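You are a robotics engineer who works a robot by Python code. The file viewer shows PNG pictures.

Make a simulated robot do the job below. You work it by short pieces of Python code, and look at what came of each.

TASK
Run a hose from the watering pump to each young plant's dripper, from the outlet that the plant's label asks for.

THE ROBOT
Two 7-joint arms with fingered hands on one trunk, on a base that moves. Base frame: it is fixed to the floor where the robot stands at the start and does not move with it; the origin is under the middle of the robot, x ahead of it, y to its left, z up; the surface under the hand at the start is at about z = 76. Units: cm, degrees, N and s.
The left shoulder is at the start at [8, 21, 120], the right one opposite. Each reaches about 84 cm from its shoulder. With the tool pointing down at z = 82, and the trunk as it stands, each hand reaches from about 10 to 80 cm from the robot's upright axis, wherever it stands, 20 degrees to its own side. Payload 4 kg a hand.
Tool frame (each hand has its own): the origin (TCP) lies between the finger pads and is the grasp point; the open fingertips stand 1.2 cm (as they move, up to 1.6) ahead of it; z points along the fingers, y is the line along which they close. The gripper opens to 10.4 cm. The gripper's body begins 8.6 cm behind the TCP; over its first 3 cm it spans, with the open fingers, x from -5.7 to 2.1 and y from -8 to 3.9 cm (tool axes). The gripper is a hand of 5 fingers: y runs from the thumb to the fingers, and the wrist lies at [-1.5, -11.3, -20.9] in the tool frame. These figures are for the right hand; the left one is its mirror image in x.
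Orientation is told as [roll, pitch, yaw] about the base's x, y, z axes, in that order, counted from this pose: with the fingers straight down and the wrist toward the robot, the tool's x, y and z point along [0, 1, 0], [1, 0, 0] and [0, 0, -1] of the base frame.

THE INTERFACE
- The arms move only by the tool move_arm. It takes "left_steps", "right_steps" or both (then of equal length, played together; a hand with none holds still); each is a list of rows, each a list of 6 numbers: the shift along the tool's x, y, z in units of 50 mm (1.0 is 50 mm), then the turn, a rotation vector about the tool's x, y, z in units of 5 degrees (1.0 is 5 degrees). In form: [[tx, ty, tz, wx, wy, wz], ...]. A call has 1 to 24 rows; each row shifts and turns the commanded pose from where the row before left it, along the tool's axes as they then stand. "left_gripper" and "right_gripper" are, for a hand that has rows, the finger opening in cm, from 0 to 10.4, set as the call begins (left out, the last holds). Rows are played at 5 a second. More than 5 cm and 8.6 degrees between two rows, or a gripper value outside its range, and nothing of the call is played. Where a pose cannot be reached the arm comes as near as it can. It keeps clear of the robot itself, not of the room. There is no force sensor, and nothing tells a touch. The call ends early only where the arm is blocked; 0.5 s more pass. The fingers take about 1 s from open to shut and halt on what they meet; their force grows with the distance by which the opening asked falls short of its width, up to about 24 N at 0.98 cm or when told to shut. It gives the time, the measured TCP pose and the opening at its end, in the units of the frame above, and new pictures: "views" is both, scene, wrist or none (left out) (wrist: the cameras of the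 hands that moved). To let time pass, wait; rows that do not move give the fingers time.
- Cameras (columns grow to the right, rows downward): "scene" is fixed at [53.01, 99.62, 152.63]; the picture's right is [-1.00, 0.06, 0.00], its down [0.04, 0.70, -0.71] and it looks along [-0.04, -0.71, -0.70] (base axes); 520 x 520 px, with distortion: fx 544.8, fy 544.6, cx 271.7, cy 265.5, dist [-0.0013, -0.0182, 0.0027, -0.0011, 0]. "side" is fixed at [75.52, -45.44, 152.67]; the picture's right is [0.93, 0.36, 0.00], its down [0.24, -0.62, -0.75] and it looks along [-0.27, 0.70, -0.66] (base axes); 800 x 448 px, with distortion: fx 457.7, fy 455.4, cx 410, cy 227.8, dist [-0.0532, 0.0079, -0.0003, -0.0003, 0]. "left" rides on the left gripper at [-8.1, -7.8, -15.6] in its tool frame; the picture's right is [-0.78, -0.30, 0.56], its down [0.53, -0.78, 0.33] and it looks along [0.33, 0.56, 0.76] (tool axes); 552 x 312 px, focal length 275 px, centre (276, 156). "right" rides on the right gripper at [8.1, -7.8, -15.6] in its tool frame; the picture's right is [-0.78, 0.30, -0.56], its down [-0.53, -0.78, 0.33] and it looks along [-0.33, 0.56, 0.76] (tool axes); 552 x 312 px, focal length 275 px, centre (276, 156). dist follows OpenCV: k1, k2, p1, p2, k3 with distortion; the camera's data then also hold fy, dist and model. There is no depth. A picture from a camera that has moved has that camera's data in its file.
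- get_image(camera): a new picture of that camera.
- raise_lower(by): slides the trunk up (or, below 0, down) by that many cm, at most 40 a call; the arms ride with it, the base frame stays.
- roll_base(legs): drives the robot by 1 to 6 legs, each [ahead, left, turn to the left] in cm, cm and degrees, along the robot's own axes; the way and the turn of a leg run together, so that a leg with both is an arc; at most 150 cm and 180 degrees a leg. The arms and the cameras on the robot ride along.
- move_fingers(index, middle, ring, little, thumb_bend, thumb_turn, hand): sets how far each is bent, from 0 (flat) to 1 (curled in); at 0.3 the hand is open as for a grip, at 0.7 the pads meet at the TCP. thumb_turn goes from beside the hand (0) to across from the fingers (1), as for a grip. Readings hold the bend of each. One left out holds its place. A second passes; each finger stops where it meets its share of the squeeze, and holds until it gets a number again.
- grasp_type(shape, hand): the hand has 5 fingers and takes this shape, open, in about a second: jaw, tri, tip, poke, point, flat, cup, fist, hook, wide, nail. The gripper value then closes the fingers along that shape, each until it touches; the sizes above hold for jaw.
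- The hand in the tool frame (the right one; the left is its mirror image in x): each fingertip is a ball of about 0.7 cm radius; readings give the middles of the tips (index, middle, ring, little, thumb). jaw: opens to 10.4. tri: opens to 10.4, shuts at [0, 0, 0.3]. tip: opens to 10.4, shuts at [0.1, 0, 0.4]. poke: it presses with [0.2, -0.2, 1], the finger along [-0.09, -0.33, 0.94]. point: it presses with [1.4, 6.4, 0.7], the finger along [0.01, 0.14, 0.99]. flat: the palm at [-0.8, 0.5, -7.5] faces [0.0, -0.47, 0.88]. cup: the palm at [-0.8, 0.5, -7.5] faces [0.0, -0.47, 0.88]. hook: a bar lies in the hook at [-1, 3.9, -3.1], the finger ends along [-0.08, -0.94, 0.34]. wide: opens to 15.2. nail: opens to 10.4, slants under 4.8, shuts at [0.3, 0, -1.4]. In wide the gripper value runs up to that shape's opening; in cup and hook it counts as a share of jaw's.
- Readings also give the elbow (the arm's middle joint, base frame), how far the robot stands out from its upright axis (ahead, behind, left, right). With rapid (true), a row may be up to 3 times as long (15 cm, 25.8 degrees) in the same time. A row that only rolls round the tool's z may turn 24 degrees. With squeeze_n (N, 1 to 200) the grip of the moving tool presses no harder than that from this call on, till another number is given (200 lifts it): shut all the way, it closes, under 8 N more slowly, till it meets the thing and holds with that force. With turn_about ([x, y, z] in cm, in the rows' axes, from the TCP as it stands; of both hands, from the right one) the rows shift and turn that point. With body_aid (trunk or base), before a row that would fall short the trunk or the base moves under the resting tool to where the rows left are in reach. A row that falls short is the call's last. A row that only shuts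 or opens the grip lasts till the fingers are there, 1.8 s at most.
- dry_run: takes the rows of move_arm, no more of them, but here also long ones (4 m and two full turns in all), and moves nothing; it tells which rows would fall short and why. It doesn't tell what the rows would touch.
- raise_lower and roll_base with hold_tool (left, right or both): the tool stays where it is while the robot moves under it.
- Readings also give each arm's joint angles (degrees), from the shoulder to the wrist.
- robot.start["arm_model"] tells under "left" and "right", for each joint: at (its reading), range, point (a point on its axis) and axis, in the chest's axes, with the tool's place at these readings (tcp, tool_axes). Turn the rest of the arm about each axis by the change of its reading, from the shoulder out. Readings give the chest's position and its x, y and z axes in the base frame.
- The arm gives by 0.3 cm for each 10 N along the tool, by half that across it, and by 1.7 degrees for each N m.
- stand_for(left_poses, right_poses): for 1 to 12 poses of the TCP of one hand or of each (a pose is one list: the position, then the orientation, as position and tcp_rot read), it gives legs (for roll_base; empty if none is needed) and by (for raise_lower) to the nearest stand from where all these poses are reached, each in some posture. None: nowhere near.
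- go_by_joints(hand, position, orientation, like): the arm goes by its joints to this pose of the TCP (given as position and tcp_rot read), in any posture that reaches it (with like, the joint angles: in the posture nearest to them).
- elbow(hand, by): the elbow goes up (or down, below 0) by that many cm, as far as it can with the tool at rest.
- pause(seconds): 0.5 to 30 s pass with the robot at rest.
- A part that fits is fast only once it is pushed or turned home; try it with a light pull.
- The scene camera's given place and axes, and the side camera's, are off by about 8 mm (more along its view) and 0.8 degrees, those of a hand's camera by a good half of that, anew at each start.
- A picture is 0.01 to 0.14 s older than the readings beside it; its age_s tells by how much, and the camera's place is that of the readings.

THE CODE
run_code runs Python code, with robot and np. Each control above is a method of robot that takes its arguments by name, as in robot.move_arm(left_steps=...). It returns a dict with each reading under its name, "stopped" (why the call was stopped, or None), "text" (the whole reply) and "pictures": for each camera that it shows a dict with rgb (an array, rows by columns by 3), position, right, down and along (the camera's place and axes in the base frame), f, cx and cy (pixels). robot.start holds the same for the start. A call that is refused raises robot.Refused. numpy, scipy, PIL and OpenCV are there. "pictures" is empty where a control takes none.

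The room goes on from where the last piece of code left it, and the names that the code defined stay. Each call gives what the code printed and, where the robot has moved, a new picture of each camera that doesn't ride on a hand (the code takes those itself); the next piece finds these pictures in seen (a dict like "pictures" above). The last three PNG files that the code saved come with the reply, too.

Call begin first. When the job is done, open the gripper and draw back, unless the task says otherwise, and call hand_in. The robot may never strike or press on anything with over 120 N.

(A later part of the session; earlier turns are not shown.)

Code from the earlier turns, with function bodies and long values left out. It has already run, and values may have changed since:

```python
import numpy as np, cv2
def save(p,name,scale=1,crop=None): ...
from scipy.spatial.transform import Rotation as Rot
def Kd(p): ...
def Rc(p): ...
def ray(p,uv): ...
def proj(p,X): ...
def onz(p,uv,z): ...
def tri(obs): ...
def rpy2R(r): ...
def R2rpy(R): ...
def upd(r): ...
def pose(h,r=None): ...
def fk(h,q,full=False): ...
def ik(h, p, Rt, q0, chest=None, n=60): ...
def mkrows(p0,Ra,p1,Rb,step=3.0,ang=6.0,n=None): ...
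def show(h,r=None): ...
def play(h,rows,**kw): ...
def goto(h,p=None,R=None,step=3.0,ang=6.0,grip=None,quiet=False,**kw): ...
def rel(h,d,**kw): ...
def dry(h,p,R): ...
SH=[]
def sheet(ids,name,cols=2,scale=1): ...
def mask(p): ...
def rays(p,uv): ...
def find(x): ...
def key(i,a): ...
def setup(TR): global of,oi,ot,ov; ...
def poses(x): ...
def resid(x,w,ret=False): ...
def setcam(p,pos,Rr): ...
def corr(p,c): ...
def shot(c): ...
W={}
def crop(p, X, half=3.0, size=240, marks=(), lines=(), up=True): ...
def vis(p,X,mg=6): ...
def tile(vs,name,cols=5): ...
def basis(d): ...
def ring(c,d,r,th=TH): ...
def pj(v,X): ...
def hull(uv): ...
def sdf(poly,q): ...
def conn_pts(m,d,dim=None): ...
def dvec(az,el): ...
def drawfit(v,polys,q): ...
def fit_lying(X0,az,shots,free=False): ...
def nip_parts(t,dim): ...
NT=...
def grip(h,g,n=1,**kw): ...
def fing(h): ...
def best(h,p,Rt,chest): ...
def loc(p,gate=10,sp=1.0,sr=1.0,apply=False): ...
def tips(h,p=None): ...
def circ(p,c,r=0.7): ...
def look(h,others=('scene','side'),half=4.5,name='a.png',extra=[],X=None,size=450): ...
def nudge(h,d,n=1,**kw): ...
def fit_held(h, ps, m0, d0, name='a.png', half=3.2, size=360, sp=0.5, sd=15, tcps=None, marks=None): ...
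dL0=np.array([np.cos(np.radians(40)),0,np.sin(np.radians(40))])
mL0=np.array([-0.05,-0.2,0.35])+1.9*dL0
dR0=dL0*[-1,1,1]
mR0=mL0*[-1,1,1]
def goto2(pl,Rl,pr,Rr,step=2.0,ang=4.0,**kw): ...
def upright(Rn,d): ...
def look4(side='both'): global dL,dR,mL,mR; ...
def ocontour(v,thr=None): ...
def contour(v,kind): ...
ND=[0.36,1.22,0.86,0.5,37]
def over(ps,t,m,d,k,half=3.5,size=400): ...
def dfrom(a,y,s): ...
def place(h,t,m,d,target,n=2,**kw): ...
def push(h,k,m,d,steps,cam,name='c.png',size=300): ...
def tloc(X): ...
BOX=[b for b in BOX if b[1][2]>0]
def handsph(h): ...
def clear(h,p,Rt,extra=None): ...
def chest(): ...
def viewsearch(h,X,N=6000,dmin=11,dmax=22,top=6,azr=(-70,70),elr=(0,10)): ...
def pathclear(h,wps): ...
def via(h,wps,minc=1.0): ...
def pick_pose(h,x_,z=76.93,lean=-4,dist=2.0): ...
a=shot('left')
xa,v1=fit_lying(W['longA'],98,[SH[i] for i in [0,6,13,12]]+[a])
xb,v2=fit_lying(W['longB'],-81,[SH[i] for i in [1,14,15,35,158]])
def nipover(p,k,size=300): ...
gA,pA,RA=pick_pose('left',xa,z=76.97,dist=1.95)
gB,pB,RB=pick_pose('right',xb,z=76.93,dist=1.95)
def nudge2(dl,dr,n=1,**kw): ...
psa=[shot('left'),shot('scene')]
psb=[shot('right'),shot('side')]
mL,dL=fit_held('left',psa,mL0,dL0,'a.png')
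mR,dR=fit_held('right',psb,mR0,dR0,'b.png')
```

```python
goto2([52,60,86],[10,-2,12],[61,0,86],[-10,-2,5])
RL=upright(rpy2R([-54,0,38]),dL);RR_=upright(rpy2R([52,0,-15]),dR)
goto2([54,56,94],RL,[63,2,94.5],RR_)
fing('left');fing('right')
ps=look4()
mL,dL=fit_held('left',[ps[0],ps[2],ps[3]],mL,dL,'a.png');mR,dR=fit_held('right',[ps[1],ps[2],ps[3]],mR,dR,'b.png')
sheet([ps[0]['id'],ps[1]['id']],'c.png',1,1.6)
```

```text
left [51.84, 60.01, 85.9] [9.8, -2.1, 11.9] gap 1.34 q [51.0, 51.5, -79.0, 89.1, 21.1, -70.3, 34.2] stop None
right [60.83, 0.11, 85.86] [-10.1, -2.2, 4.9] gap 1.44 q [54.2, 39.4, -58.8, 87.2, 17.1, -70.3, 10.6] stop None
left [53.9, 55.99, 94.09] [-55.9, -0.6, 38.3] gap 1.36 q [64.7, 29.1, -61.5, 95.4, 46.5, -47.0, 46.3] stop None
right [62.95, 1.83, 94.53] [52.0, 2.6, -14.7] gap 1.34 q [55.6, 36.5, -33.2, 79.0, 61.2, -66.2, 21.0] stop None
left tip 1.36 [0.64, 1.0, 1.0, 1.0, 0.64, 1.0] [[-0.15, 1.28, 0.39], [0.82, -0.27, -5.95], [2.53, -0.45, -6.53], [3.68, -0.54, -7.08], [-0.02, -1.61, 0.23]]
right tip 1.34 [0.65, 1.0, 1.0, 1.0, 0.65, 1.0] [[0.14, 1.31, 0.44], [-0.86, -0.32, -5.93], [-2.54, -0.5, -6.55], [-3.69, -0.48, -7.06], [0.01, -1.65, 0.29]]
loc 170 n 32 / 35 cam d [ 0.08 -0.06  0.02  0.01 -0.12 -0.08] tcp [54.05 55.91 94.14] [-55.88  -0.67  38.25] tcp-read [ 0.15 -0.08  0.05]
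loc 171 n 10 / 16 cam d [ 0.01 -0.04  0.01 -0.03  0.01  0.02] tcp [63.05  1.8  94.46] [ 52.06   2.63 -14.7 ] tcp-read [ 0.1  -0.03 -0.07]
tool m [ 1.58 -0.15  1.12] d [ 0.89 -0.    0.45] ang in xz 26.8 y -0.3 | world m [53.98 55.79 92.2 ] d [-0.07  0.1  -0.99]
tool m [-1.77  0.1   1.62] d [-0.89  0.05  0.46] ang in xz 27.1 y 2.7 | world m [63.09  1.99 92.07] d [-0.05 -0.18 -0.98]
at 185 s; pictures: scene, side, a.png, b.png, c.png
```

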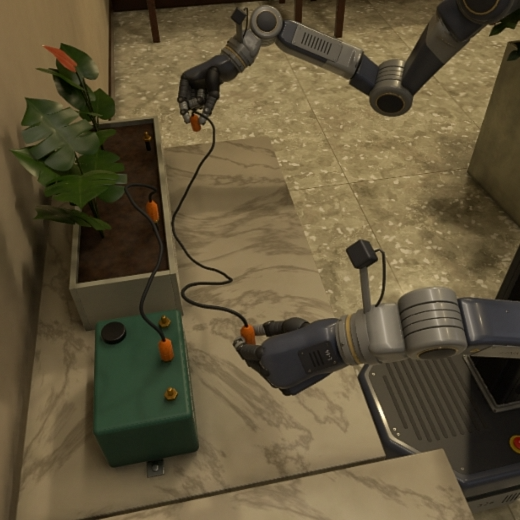

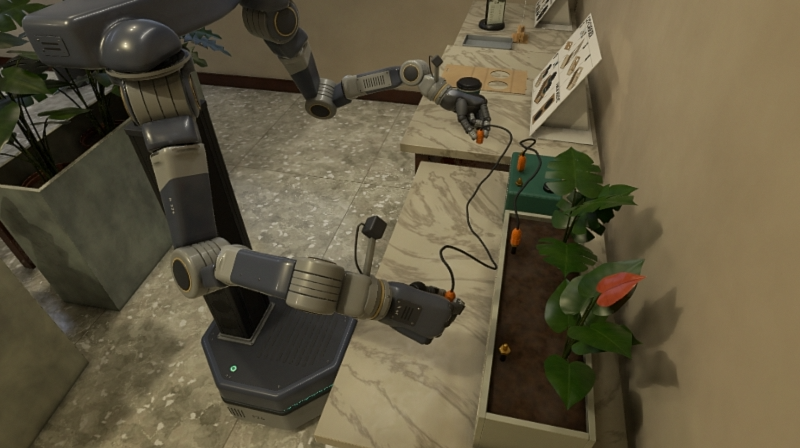

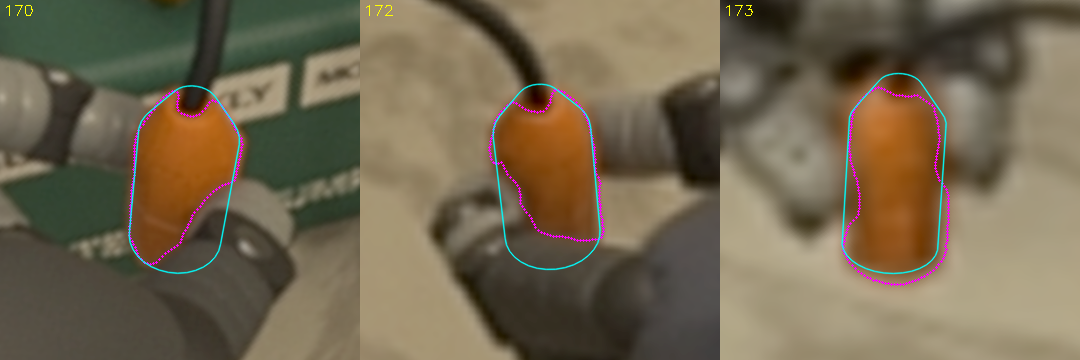

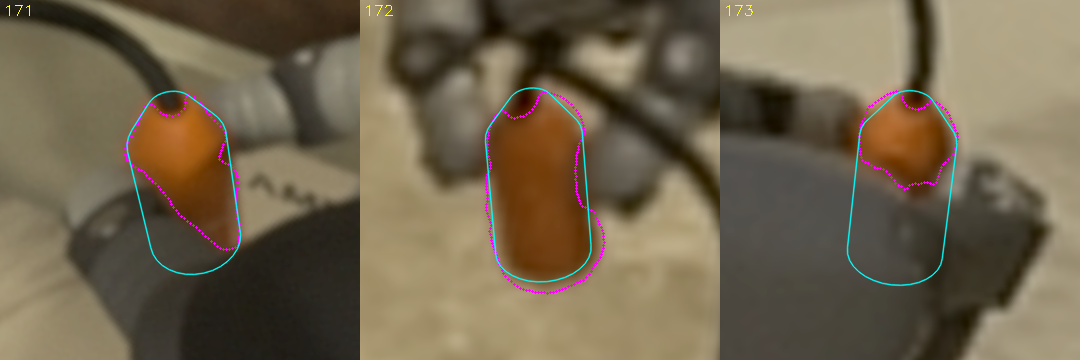

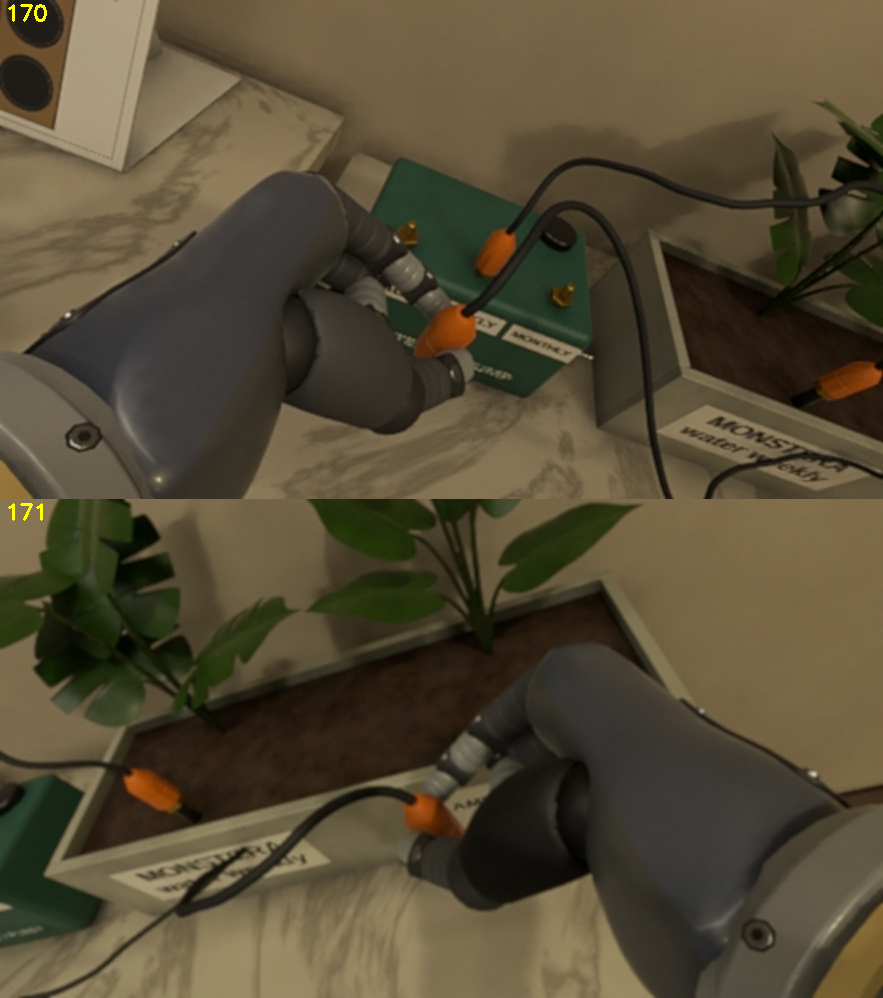

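```python
nudge2([0,0,0],[0,0,0],1,left_gripper=0,right_gripper=0,squeeze_n=200)
RL=upright(rpy2R([-62,0,40]),dL);RR_=upright(rpy2R([62,0,-20]),dR)
pl=NT['daily']+[0,0,1.5]-RL@mL;pr=NT['dfla']+[0,0,1.5]-RR_@mR
print(pl,R2rpy(RL),pr,R2rpy(RR_));print(dry('left',pl,RL)[:60]);print(dry('right',pr,RR_)[:60])
goto2(pl+[-3,0,1.5],RL,pr+[-3,0,1.5],RR_)
goto2(pl,RL,pr,RR_,step=1.2)
fing('left');fing('right')
ps=[shot(c) for c in ['left','right','scene','side']]
mL2,dL2=fit_held('left',[ps[0],ps[2],ps[3]],mL,dL,'a.png',sp=0.15,sd=6);mR2,dR2=fit_held('right',[ps[1],ps[2],ps[3]],mR,dR,'b.png',sp=0.15,sd=6)
tile(over([ps[0],ps[2],ps[3]],ps[0]['tcp2'],mL2,dL2,'daily')+over([ps[1],ps[2],ps[3]],ps[1]['tcp2'],mR2,dR2,'dfla'),'c.png',3)
```

```text
[64.62 60.5  92.6 ] [-63.2   -0.28  40.  ] [73.51 -0.96 94.04] [ 62.87   2.73 -19.98]
every row is in reach
left fingertips at the last pose, as n
every row is in reach
right fingertips at the last pose, as 
left [61.8, 60.41, 93.96] [-63.1, -0.6, 39.8] gap 1.35 q [52.5, 41.3, -55.8, 72.3, 66.6, -33.5, 37.0] stop None
right [70.71, -0.72, 95.56] [62.7, 2.6, -20.1] gap 1.36 q [48.3, 45.0, -27.6, 58.8, 72.8, -55.5, 15.8] stop None
left [64.78, 60.46, 92.65] [-63.4, -0.1, 40.3] gap 1.35 q [46.4, 44.1, -53.8, 63.7, 71.2, -29.9, 33.1] stop None
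right [73.5, -1.14, 94.11] [62.8, 2.6, -20.3] gap 1.36 q [44.2, 49.3, -25.5, 47.6, 76.5, -52.9, 9.1] stop None
left tip 1.35 [0.65, 1.0, 1.0, 1.0, 0.64, 1.0] [[-0.2, 1.24, 0.37], [0.82, -0.27, -5.95], [2.53, -0.45, -6.53], [3.68, -0.54, -7.08], [0.01, -1.47, 0.32]]
right tip 1.36 [0.65, 1.0, 1.0, 1.0, 0.64, 1.0] [[0.14, 1.31, 0.44], [-0.86, -0.32, -5.93], [-2.54, -0.5, -6.55], [-3.69, -0.48, -7.06], [-0.09, -1.48, 0.28]]
tool m [ 1.51 -0.01  1.18] d [0.89 0.05 0.44] ang in xz 26.4 y 3.0 | world m [64.98 60.34 90.82] d [ 0.04  0.04 -1.  ]
tool m [-1.98  0.1   1.07] d [-0.96  0.06  0.27] ang in xz 15.5 y 3.3 | world m [73.48 -1.11 91.81] d [-0.06 -0.19 -0.98]
daily mouth-tip [0.28 0.15 1.64] d [ 0.04  0.04 -1.  ]
dfla mouth-tip [-0.24 -0.75  1.58] d [-0.06 -0.19 -0.98]
at 189 s; pictures: scene, side, a.png, b.png, c.png
```

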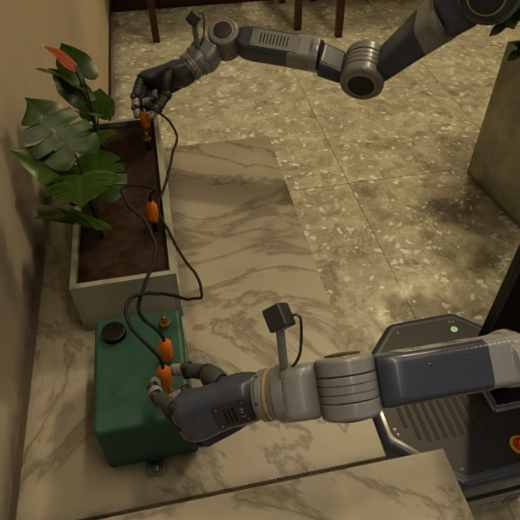

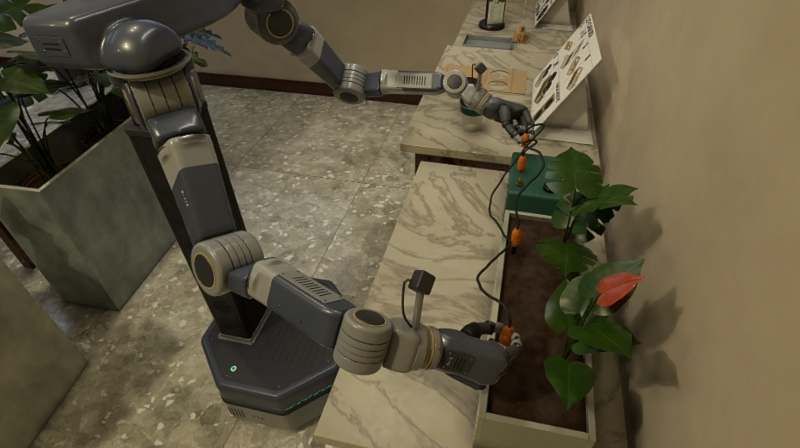

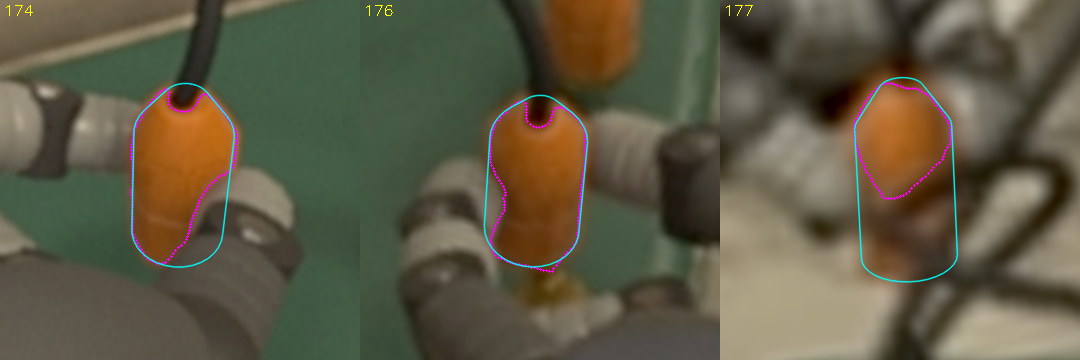

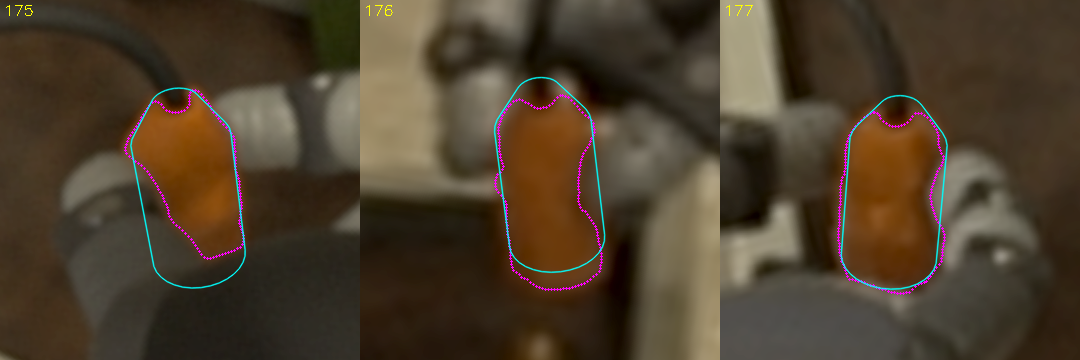

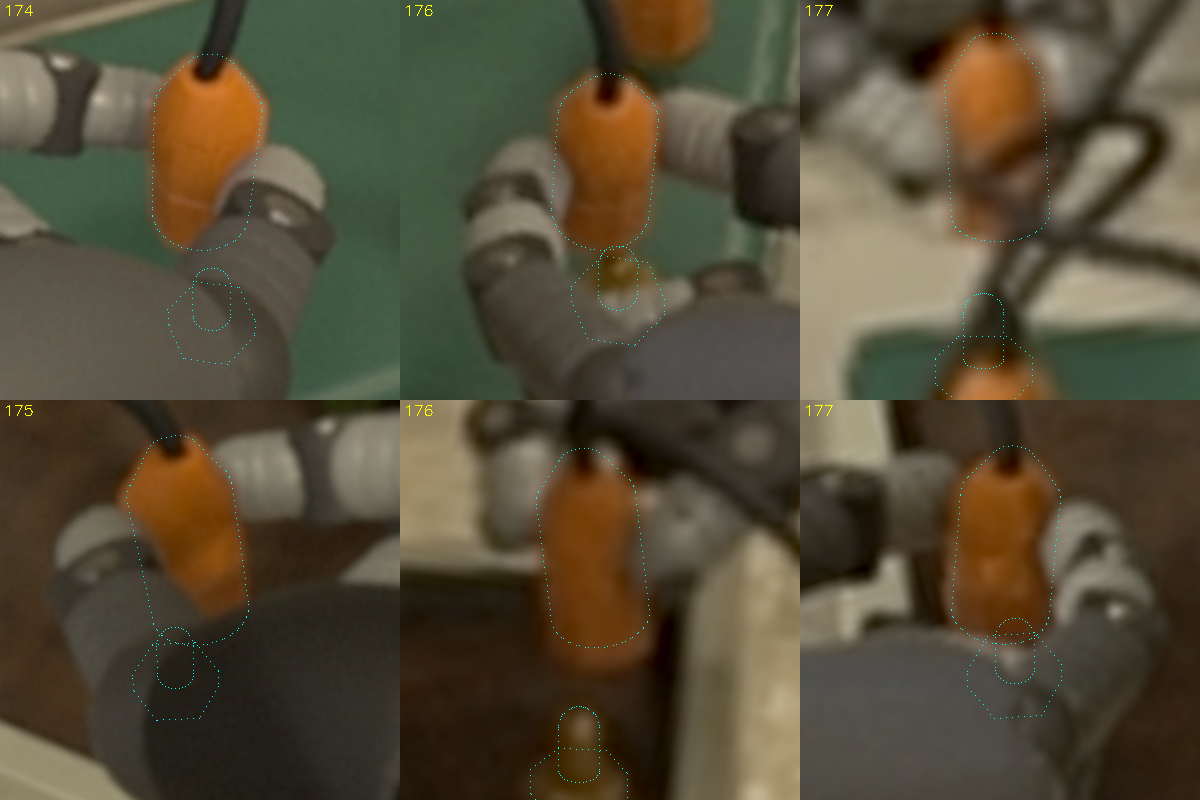

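```python
PSR=[ps[1],ps[2],ps[3]];mR1,dR1=mR.copy(),dR.copy()
mL=(mL2*2+mL)/3;dL=(dL2*2+dL)/3;dL/=np.linalg.norm(dL)
place('left',ps[0]['tcp2'],mL,dL,NT['daily']+[0,0,0.45],3)
a=shot('left');s=shot('scene');d_=shot('side')
fit_held('left',[a,s],mL,dL,'a.png',sp=0.15,sd=6)
tile(over([a,s,d_],a['tcp2'],mL,dL,'daily',size=450),'c.png',3)
```

```text
left [64.53, 60.29, 91.42] [-63.3, 1.7, 40.3] gap 1.34 q [46.2, 43.5, -53.7, 62.6, 71.8, -30.4, 32.9] stop None
tool m [ 1.65 -0.01  1.11] d [0.93 0.03 0.37] ang in xz 21.6 y 1.9 | world m [64.59 60.18 89.5 ] d [-0.05  0.07 -1.  ]
daily mouth-tip [-0.09 -0.11  0.4 ] d [-0.  0. -1.]
at 190 s; pictures: scene, side, a.png, c.png
```

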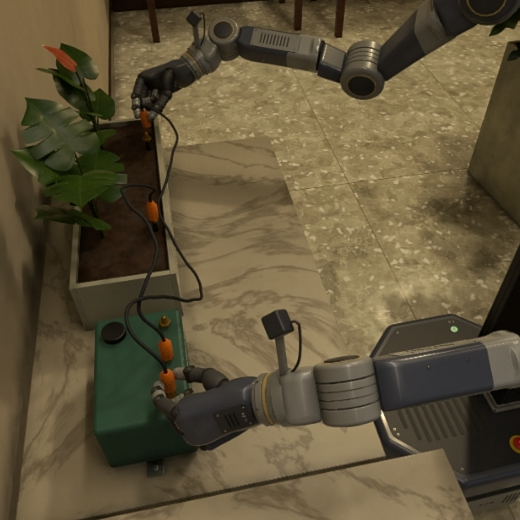

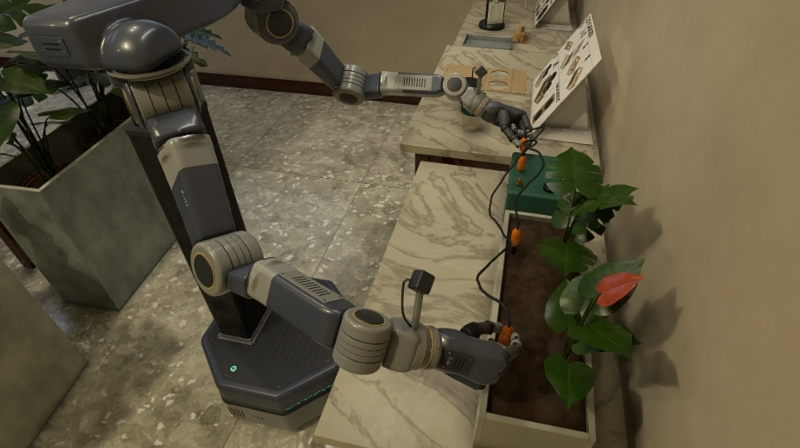

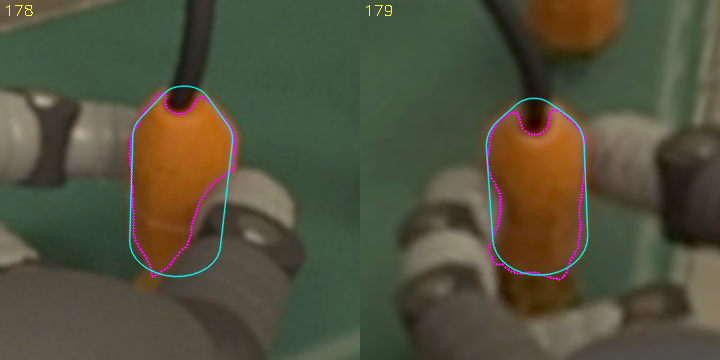

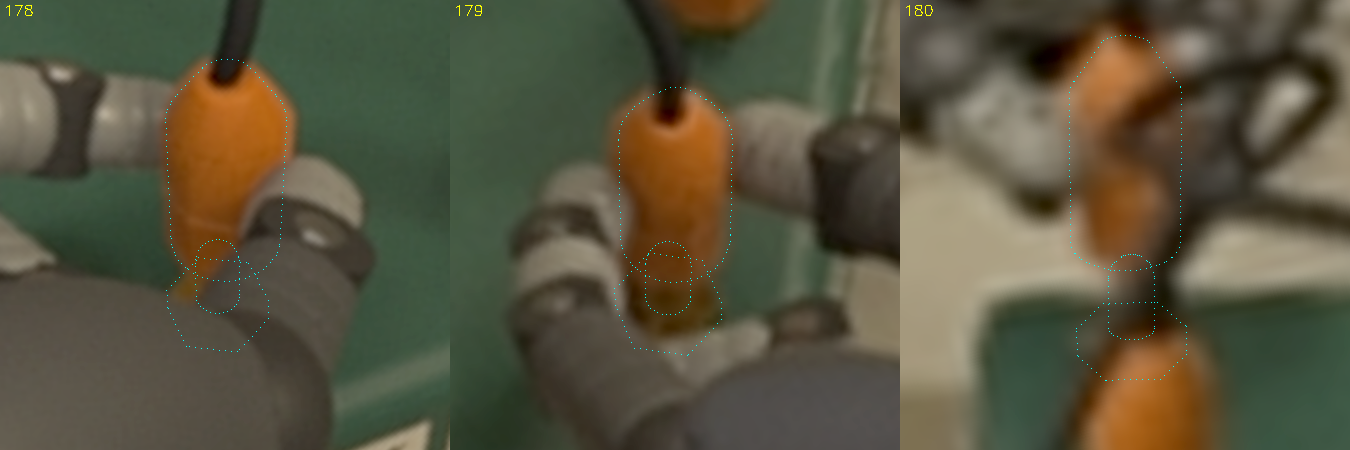

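```python
push('left','daily',mL,dL,[[0.03,0.06,-0.5],0.4,0.4,0.3],'scene',size=340)
```

```text
daily mouth-tip [ 0.01 -0.   -0.05] d [-0.  0. -1.]
   gap 1.34 [-0.2, 1.24, 0.37] [0.01, -1.47, 0.32] [-63.27   1.78  40.4 ]
daily mouth-tip [-0.07  0.03 -0.43] d [ 0.    0.01 -1.  ]
   gap 1.35 [-0.2, 1.24, 0.37] [-0.12, -1.54, 0.36] [-63.3    1.63  40.34]
daily mouth-tip [ 0.02  0.11 -0.7 ] d [ 0.  0. -1.]
   gap 1.34 [-0.09, 1.25, 0.41] [-0.19, -1.36, 0.29] [-63.45   1.58  40.45]
daily mouth-tip [-0.04  0.16 -0.8 ] d [ 0.01  0.   -1.  ]
   gap 1.15 [-0.06, 1.32, 0.43] [-0.29, -1.4, 0.29] [-63.61   1.53  40.47]
at 193 s; pictures: scene, side, c.png
```

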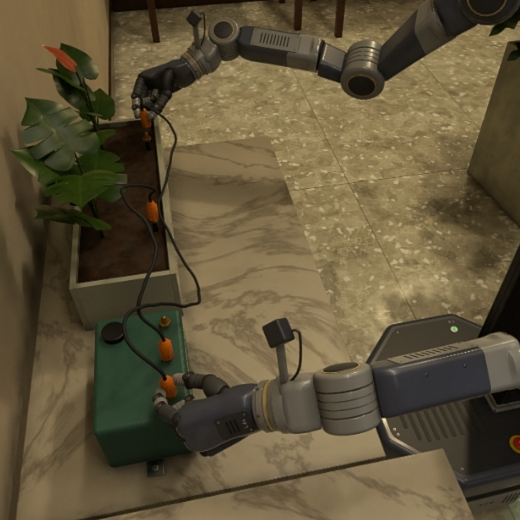

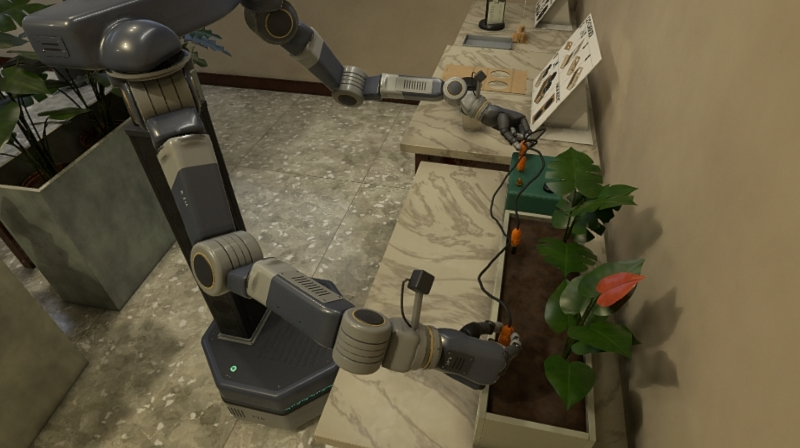

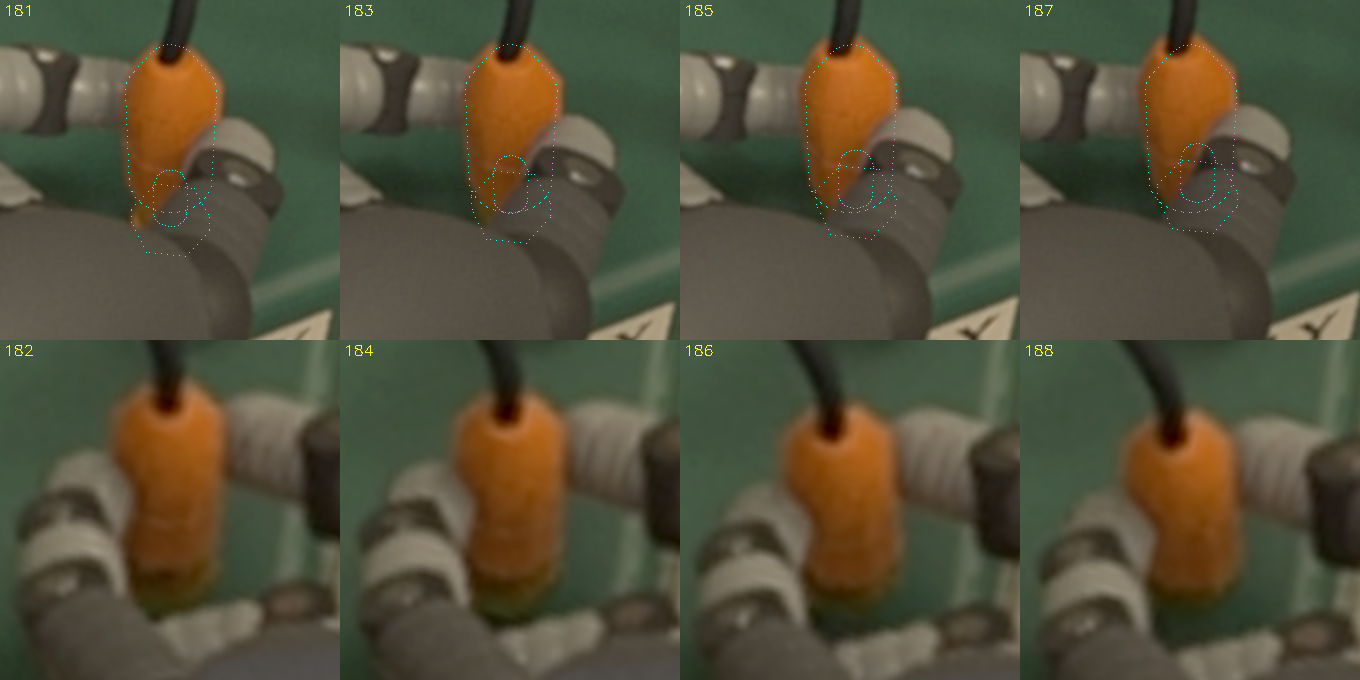

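```python
push('left','daily',mL,dL,[[-0.18,-0.1,-0.2],0.3,0.3,0.25],'scene',size=340)
```

```text
daily mouth-tip [-0.04  0.05 -0.78] d [ 0.01  0.   -1.  ]
   gap 1.14 [-0.06, 1.32, 0.43] [-0.13, -1.23, 0.22] [-63.7    1.28  40.65]
daily mouth-tip [-0.07  0.02 -0.93] d [ 0.01  0.   -1.  ]
   gap 1.14 [-0.06, 1.32, 0.43] [-0.07, -1.34, 0.23] [-63.89   1.19  40.64]
daily mouth-tip [-0.11  0.01 -1.35] d [ 0.01  0.   -1.  ]
   gap 1.15 [-0.17, 1.33, 0.41] [-0.15, -1.37, 0.21] [-63.69   1.33  40.54]
daily mouth-tip [-0.09 -0.03 -1.36] d [ 0.01  0.   -1.  ]
   gap 1.15 [-0.17, 1.33, 0.41] [-0.08, -1.28, 0.2] [-63.86   1.29  40.27]
at 196 s; pictures: scene, side, c.png
```

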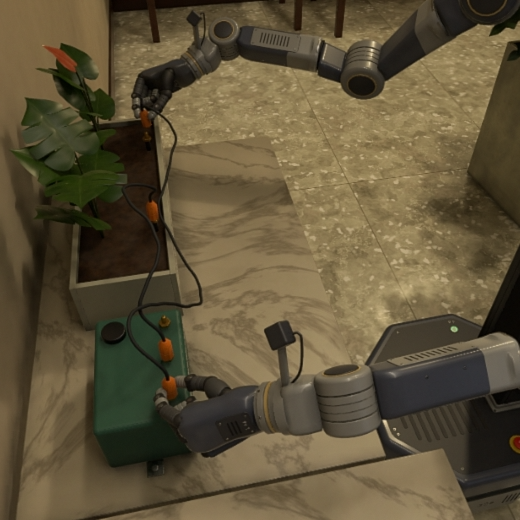

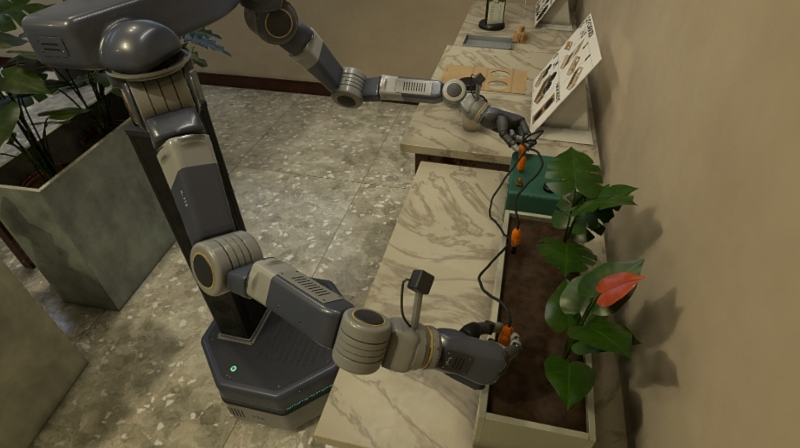

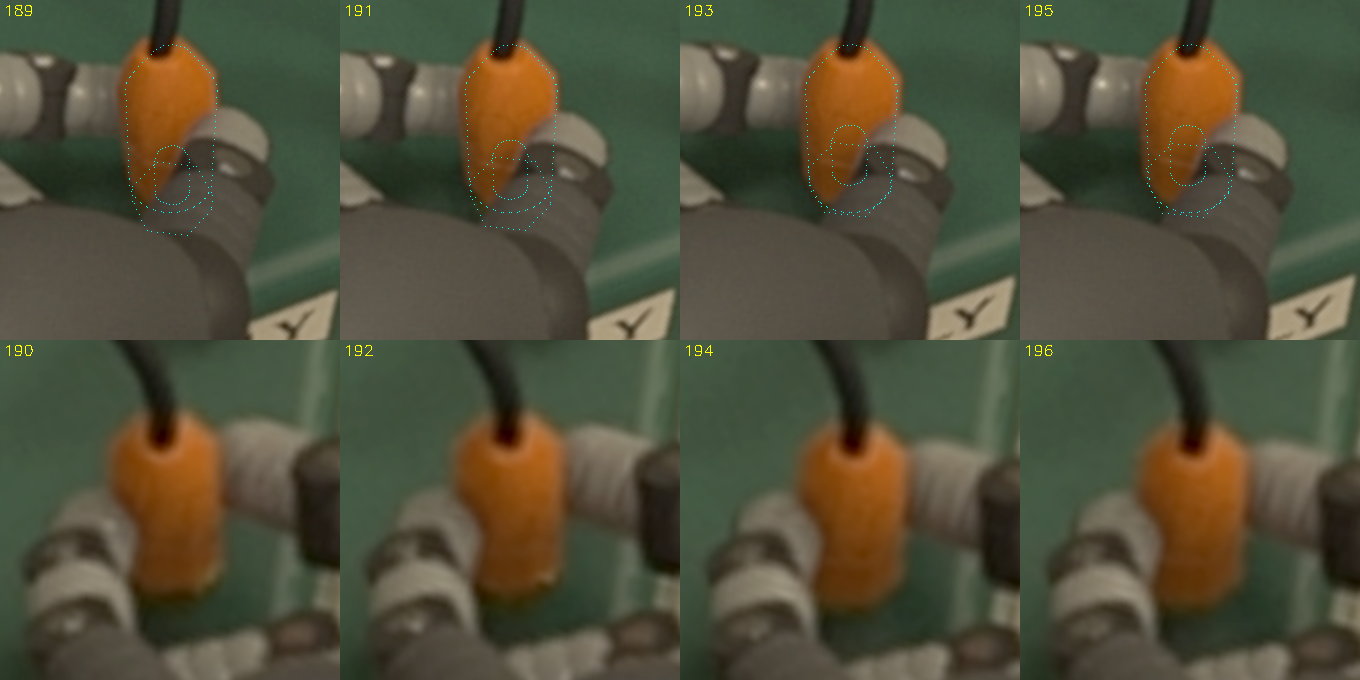

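```python
push('left','daily',mL,dL,[[0.08,0.05,0.95],-0.45,0.45],'scene',size=340)
grip('left',4.0,4)
tp,tR=pose('left');goto('left',tp-tR[:,2]*5+[0,0,0.7],step=1.2)
rel('left',[-4,0,1])
BOX.append(([-1.5,33.5,87],[2,37,98]))
BOX.append(([-8,-24,76],[0,30,97]))   # the long hose's slack
V=viewsearch('left',NT['dfla']+[0,0,1.5],N=30000,dmax=36,azr=(-75,-10),elr=(0,35),top=8)
```

```text
daily mouth-tip [-0.08 -0.05 -1.26] d [ 0.  0. -1.]
   gap 1.15 [-0.17, 1.33, 0.41] [-0.03, -1.41, 0.24] [-63.39   1.78  40.16]
daily mouth-tip [-0.08 -0.21 -1.18] d [-0.  0. -1.]
   gap 1.14 [-0.17, 1.33, 0.41] [0.2, -1.42, 0.22] [-63.2    1.99  40.05]
daily mouth-tip [-0.1  -0.13 -1.23] d [ 0.  0. -1.]
   gap 1.14 [-0.28, 1.25, 0.4] [0.07, -1.36, 0.25] [-63.42   1.68  40.15]
left [61.7, 63.82, 92.74] [-63.4, 1.7, 40.1] gap 4.13 q [52.8, 42.8, -52.9, 66.2, 75.0, -36.2, 28.6] stop None
left [57.66, 63.69, 93.86] [-63.3, 1.7, 40.1] gap 4.13 q [61.5, 38.6, -55.9, 76.4, 70.9, -40.3, 32.1] stop None
[58.19 11.94 93.33] [ 48.46 -39.14 -29.22] [  2.8  31.9 177.3   0.1] (364, 40) mg 40 el [ 24.2   35.92 100.88]
[56.62  7.25 81.69] [-46.83 -18.14  48.62] [  3.   30.4 176.2   6.7] (455, 40) mg 18 el [19.49 31.28 99.64]
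[59.04  5.83 85.66] [ -3.27 -40.19  -8.41] [  2.6  32.3 177.4   2.4] (287, 77) mg 37 el [22.75 37.49 98.69]
[ 71.51  11.24 102.44] [ 25.55 -55.38 -33.73] [  2.2  24.8 161.4  24.6] (508, 189) mg 33 el [ 27.24  38.58 103.19]
[57.99 12.97 91.24] [ -5.46 -56.09  15.81] [  3.   31.7 176.4   4. ] (450, 84) mg 38 el [21.5  36.67 98.  ]
[56.69  9.86 83.82] [-39.11 -19.65  49.29] [  4.4  29.3 175.   11.8] (493, 45) mg 28 el [20.52 32.84 99.34]
[58.99  3.39 84.06] [-35.44 -39.65   8.8 ] [  2.9  32.6 173.6   1.7] (285, 82) mg 28 el [19.93 36.34 96.96]
[57.81 11.17 85.1 ] [-48.29 -38.41  50.42] [  3.4  31.7 174.9   2.8] (465, 99) mg 18 el [19.7  32.84 98.71]
at 203 s; pictures: scene, side, c.png
```

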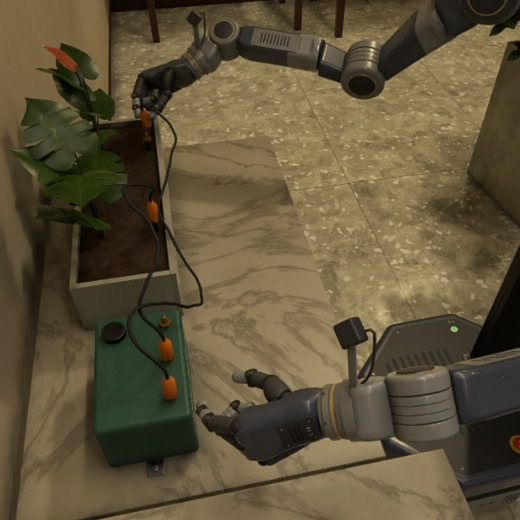

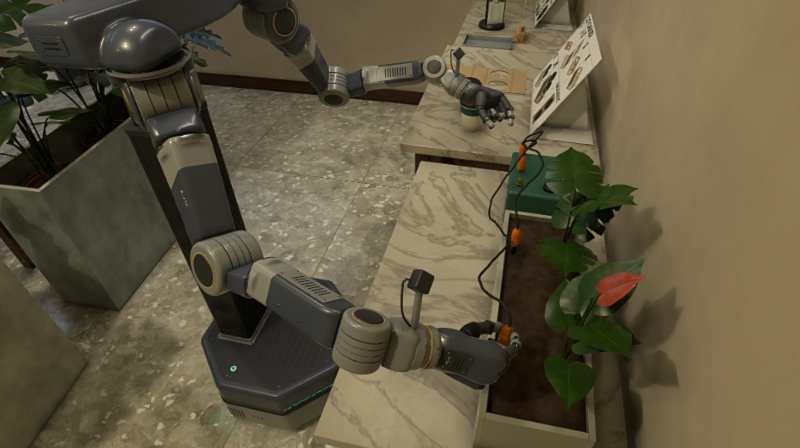

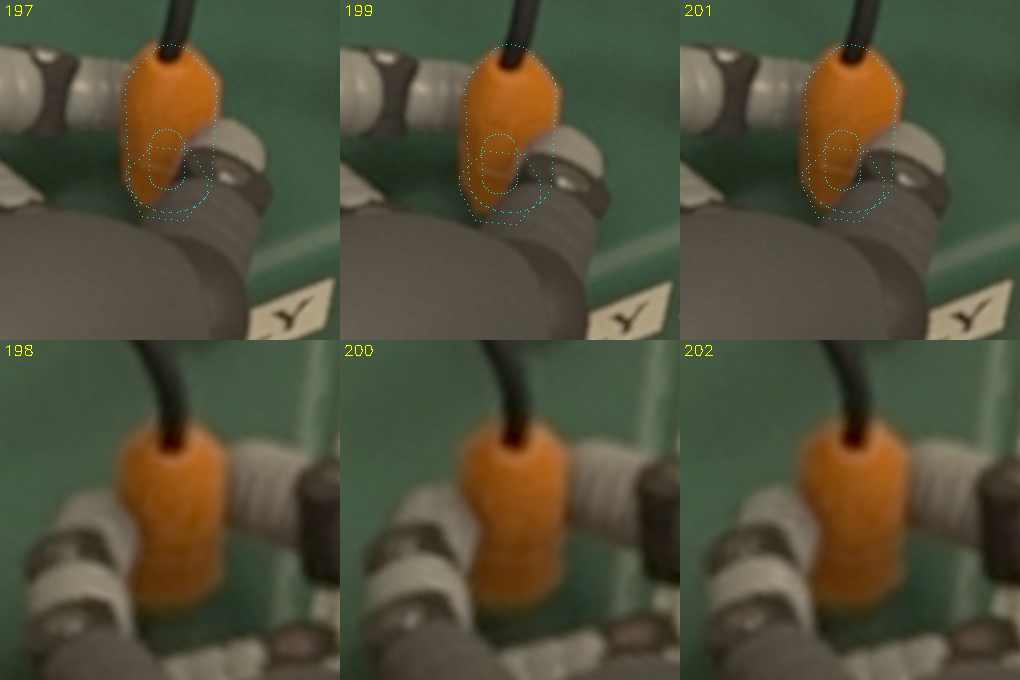

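```python
if via('left',[([50,55,97],[-30,-20,30]),([50,30,95],[-10,-45,15]),([56,13,90],[-10,-48,8])],minc=1.5):
    ps=[shot(c) for c in ['right','left','scene','side']]
    loc(ps[1],sp=0.08,sr=0.12,apply=True);save(ps[1],'b.png',2)
    tile(over(ps,ps[0]['tcp2'],mR2,dR2,'dfla',size=500),'c.png',2);fing('right')
```

```text
[[-1.1, 0.2, 1.7, 3.1, 4.7, 5.4, 4.9, 4.7, 5.0], [5.0, 4.6, 5.1, 5.5, 6.0, 6.5, 7.0, 7.6, 8.1], [8.1, 7.6, 7.2, 6.8, 6.4, 5.9, 5.5, 5.1, 4.7]]
NOT CLEAR
at 203 s; pictures: none, as the robot has not moved
```

```python
for i,b in enumerate(BOX):
    if b[0]==[-22,48,80]: BOX[i]=([-23,54,80],[-6,80,93])
    if b[0]==[-48,34.5,70]: BOX[i]=([-38,45.5,70],[40,200,80])
if via('left',[([50,55,97],[-30,-20,30]),([50,30,95],[-10,-45,15]),([56,13,90],[-10,-48,8])],minc=1.5):
    ps=[shot(c) for c in ['right','left','scene','side']]
    loc(ps[1],sp=0.08,sr=0.12,apply=True);save(ps[1],'b.png',2)
    tile(over(ps,ps[0]['tcp2'],mR2,dR2,'dfla',size=500),'c.png',2);fing('right')
```

```text
[[3.1, 3.9, 4.4, 4.9, 5.8, 5.4, 4.9, 4.7, 5.0], [5.0, 4.6, 5.1, 5.5, 6.0, 6.5, 7.0, 7.6, 8.1], [8.1, 7.6, 7.2, 6.8, 6.4, 5.9, 5.5, 5.1, 4.7]]
left [50.05, 55.19, 96.85] [-30.2, -19.5, 30.1] gap 4.13 q [69.1, 28.1, -69.9, 112.8, 21.0, -56.5, 41.2] stop None
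left [49.98, 30.07, 95.03] [-9.9, -45.3, 15.0] gap 4.13 q [17.8, 18.2, -76.6, 102.2, -55.6, -64.7, 75.9] stop None
left [56.11, 12.87, 90.0] [-9.5, -48.1, 7.6] gap 4.13 q [-25.1, 41.8, -64.5, 60.6, -50.7, -68.0, 101.9] stop None
loc 204 n 4 / 12 cam d [-0.02 -0.03 -0.05  0.02  0.07 -0.04] tcp [56.09 12.96 89.89] [ -9.47 -48.07   7.53] tcp-read [-0.02  0.09 -0.11]
dfla mouth-tip [-0.3  -0.77  1.52] d [-0.06 -0.19 -0.98]
right tip 1.24 [0.65, 1.0, 1.0, 1.0, 0.65, 1.0] [[0.02, 1.31, 0.44], [-0.86, -0.32, -5.93], [-2.54, -0.5, -6.55], [-3.69, -0.48, -7.06], [-0.13, -1.51, 0.36]]
at 209 s; pictures: scene, side, b.png, c.png
```

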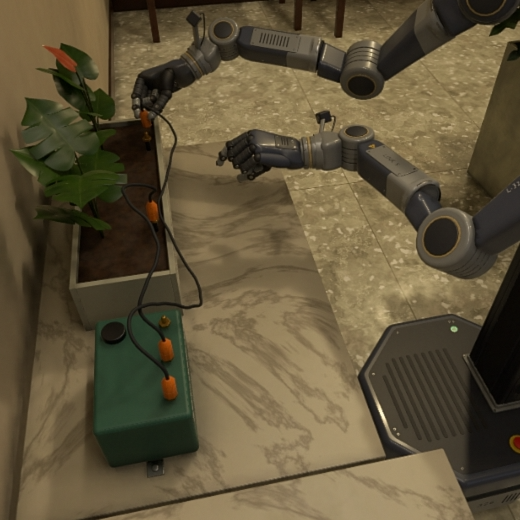

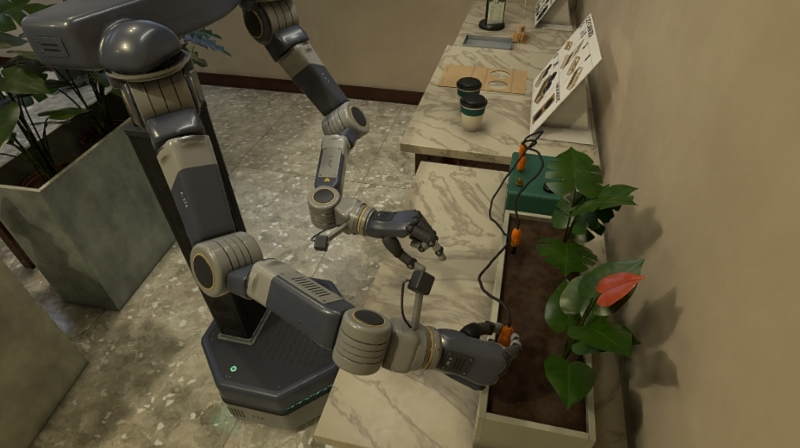

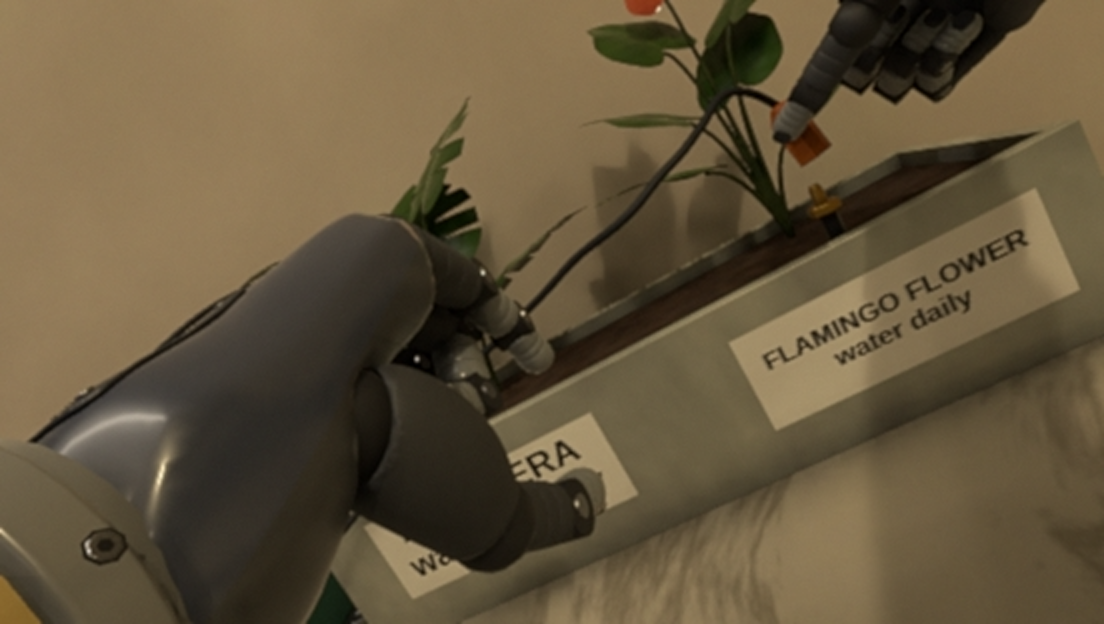

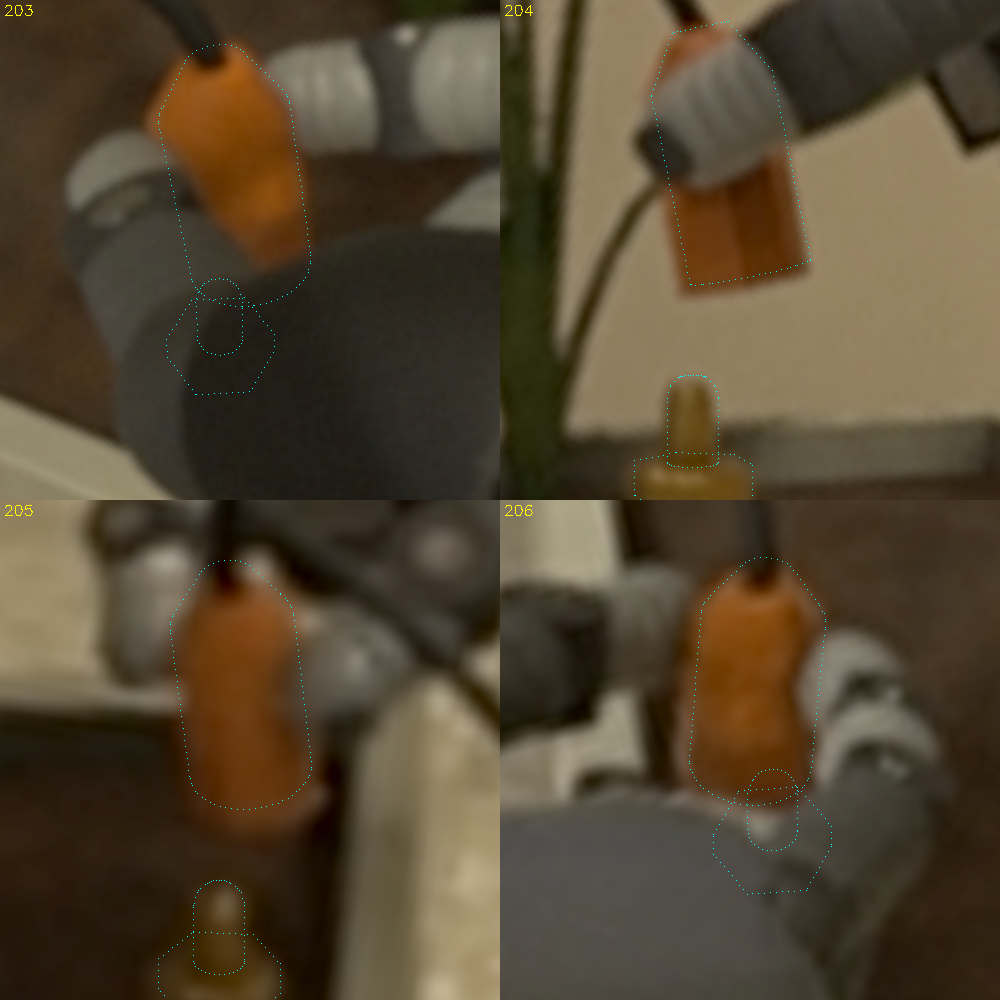

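```python
t=ps[0]['tcp2'];mR=(NT['dfla']+[-0.3,-0.68,1.42]-t[0])@t[1];dR=dR2.copy()
Ru=upright(t[1],dR);Rn=Rot.from_rotvec(Rot.from_matrix(Ru@t[1].T).as_rotvec()*0.7).as_matrix()@t[1]
play('right',mkrows(t[0],t[1],NT['dfla']+[0,0,0.45]-Rn@mR,Rn,n=5));show('right')
ps=[shot(c) for c in ['right','left','scene','side']]
tile(over(ps,ps[0]['tcp2'],mR,dR,'dfla',size=500),'c.png',2)
tile([crop(ps[1],NT['dfla']+[0,-3,0],8,700)],'a.png',1)
```

```text
right [73.65, -0.85, 93.02] [71.0, 3.5, -19.7] gap 1.24 q [41.8, 48.1, -20.3, 41.4, 85.2, -53.0, 1.3] stop None
dfla mouth-tip [ 0.01 -0.01  0.37] d [-0.02 -0.06 -1.  ]
at 211 s; pictures: scene, side, c.png, a.png
```

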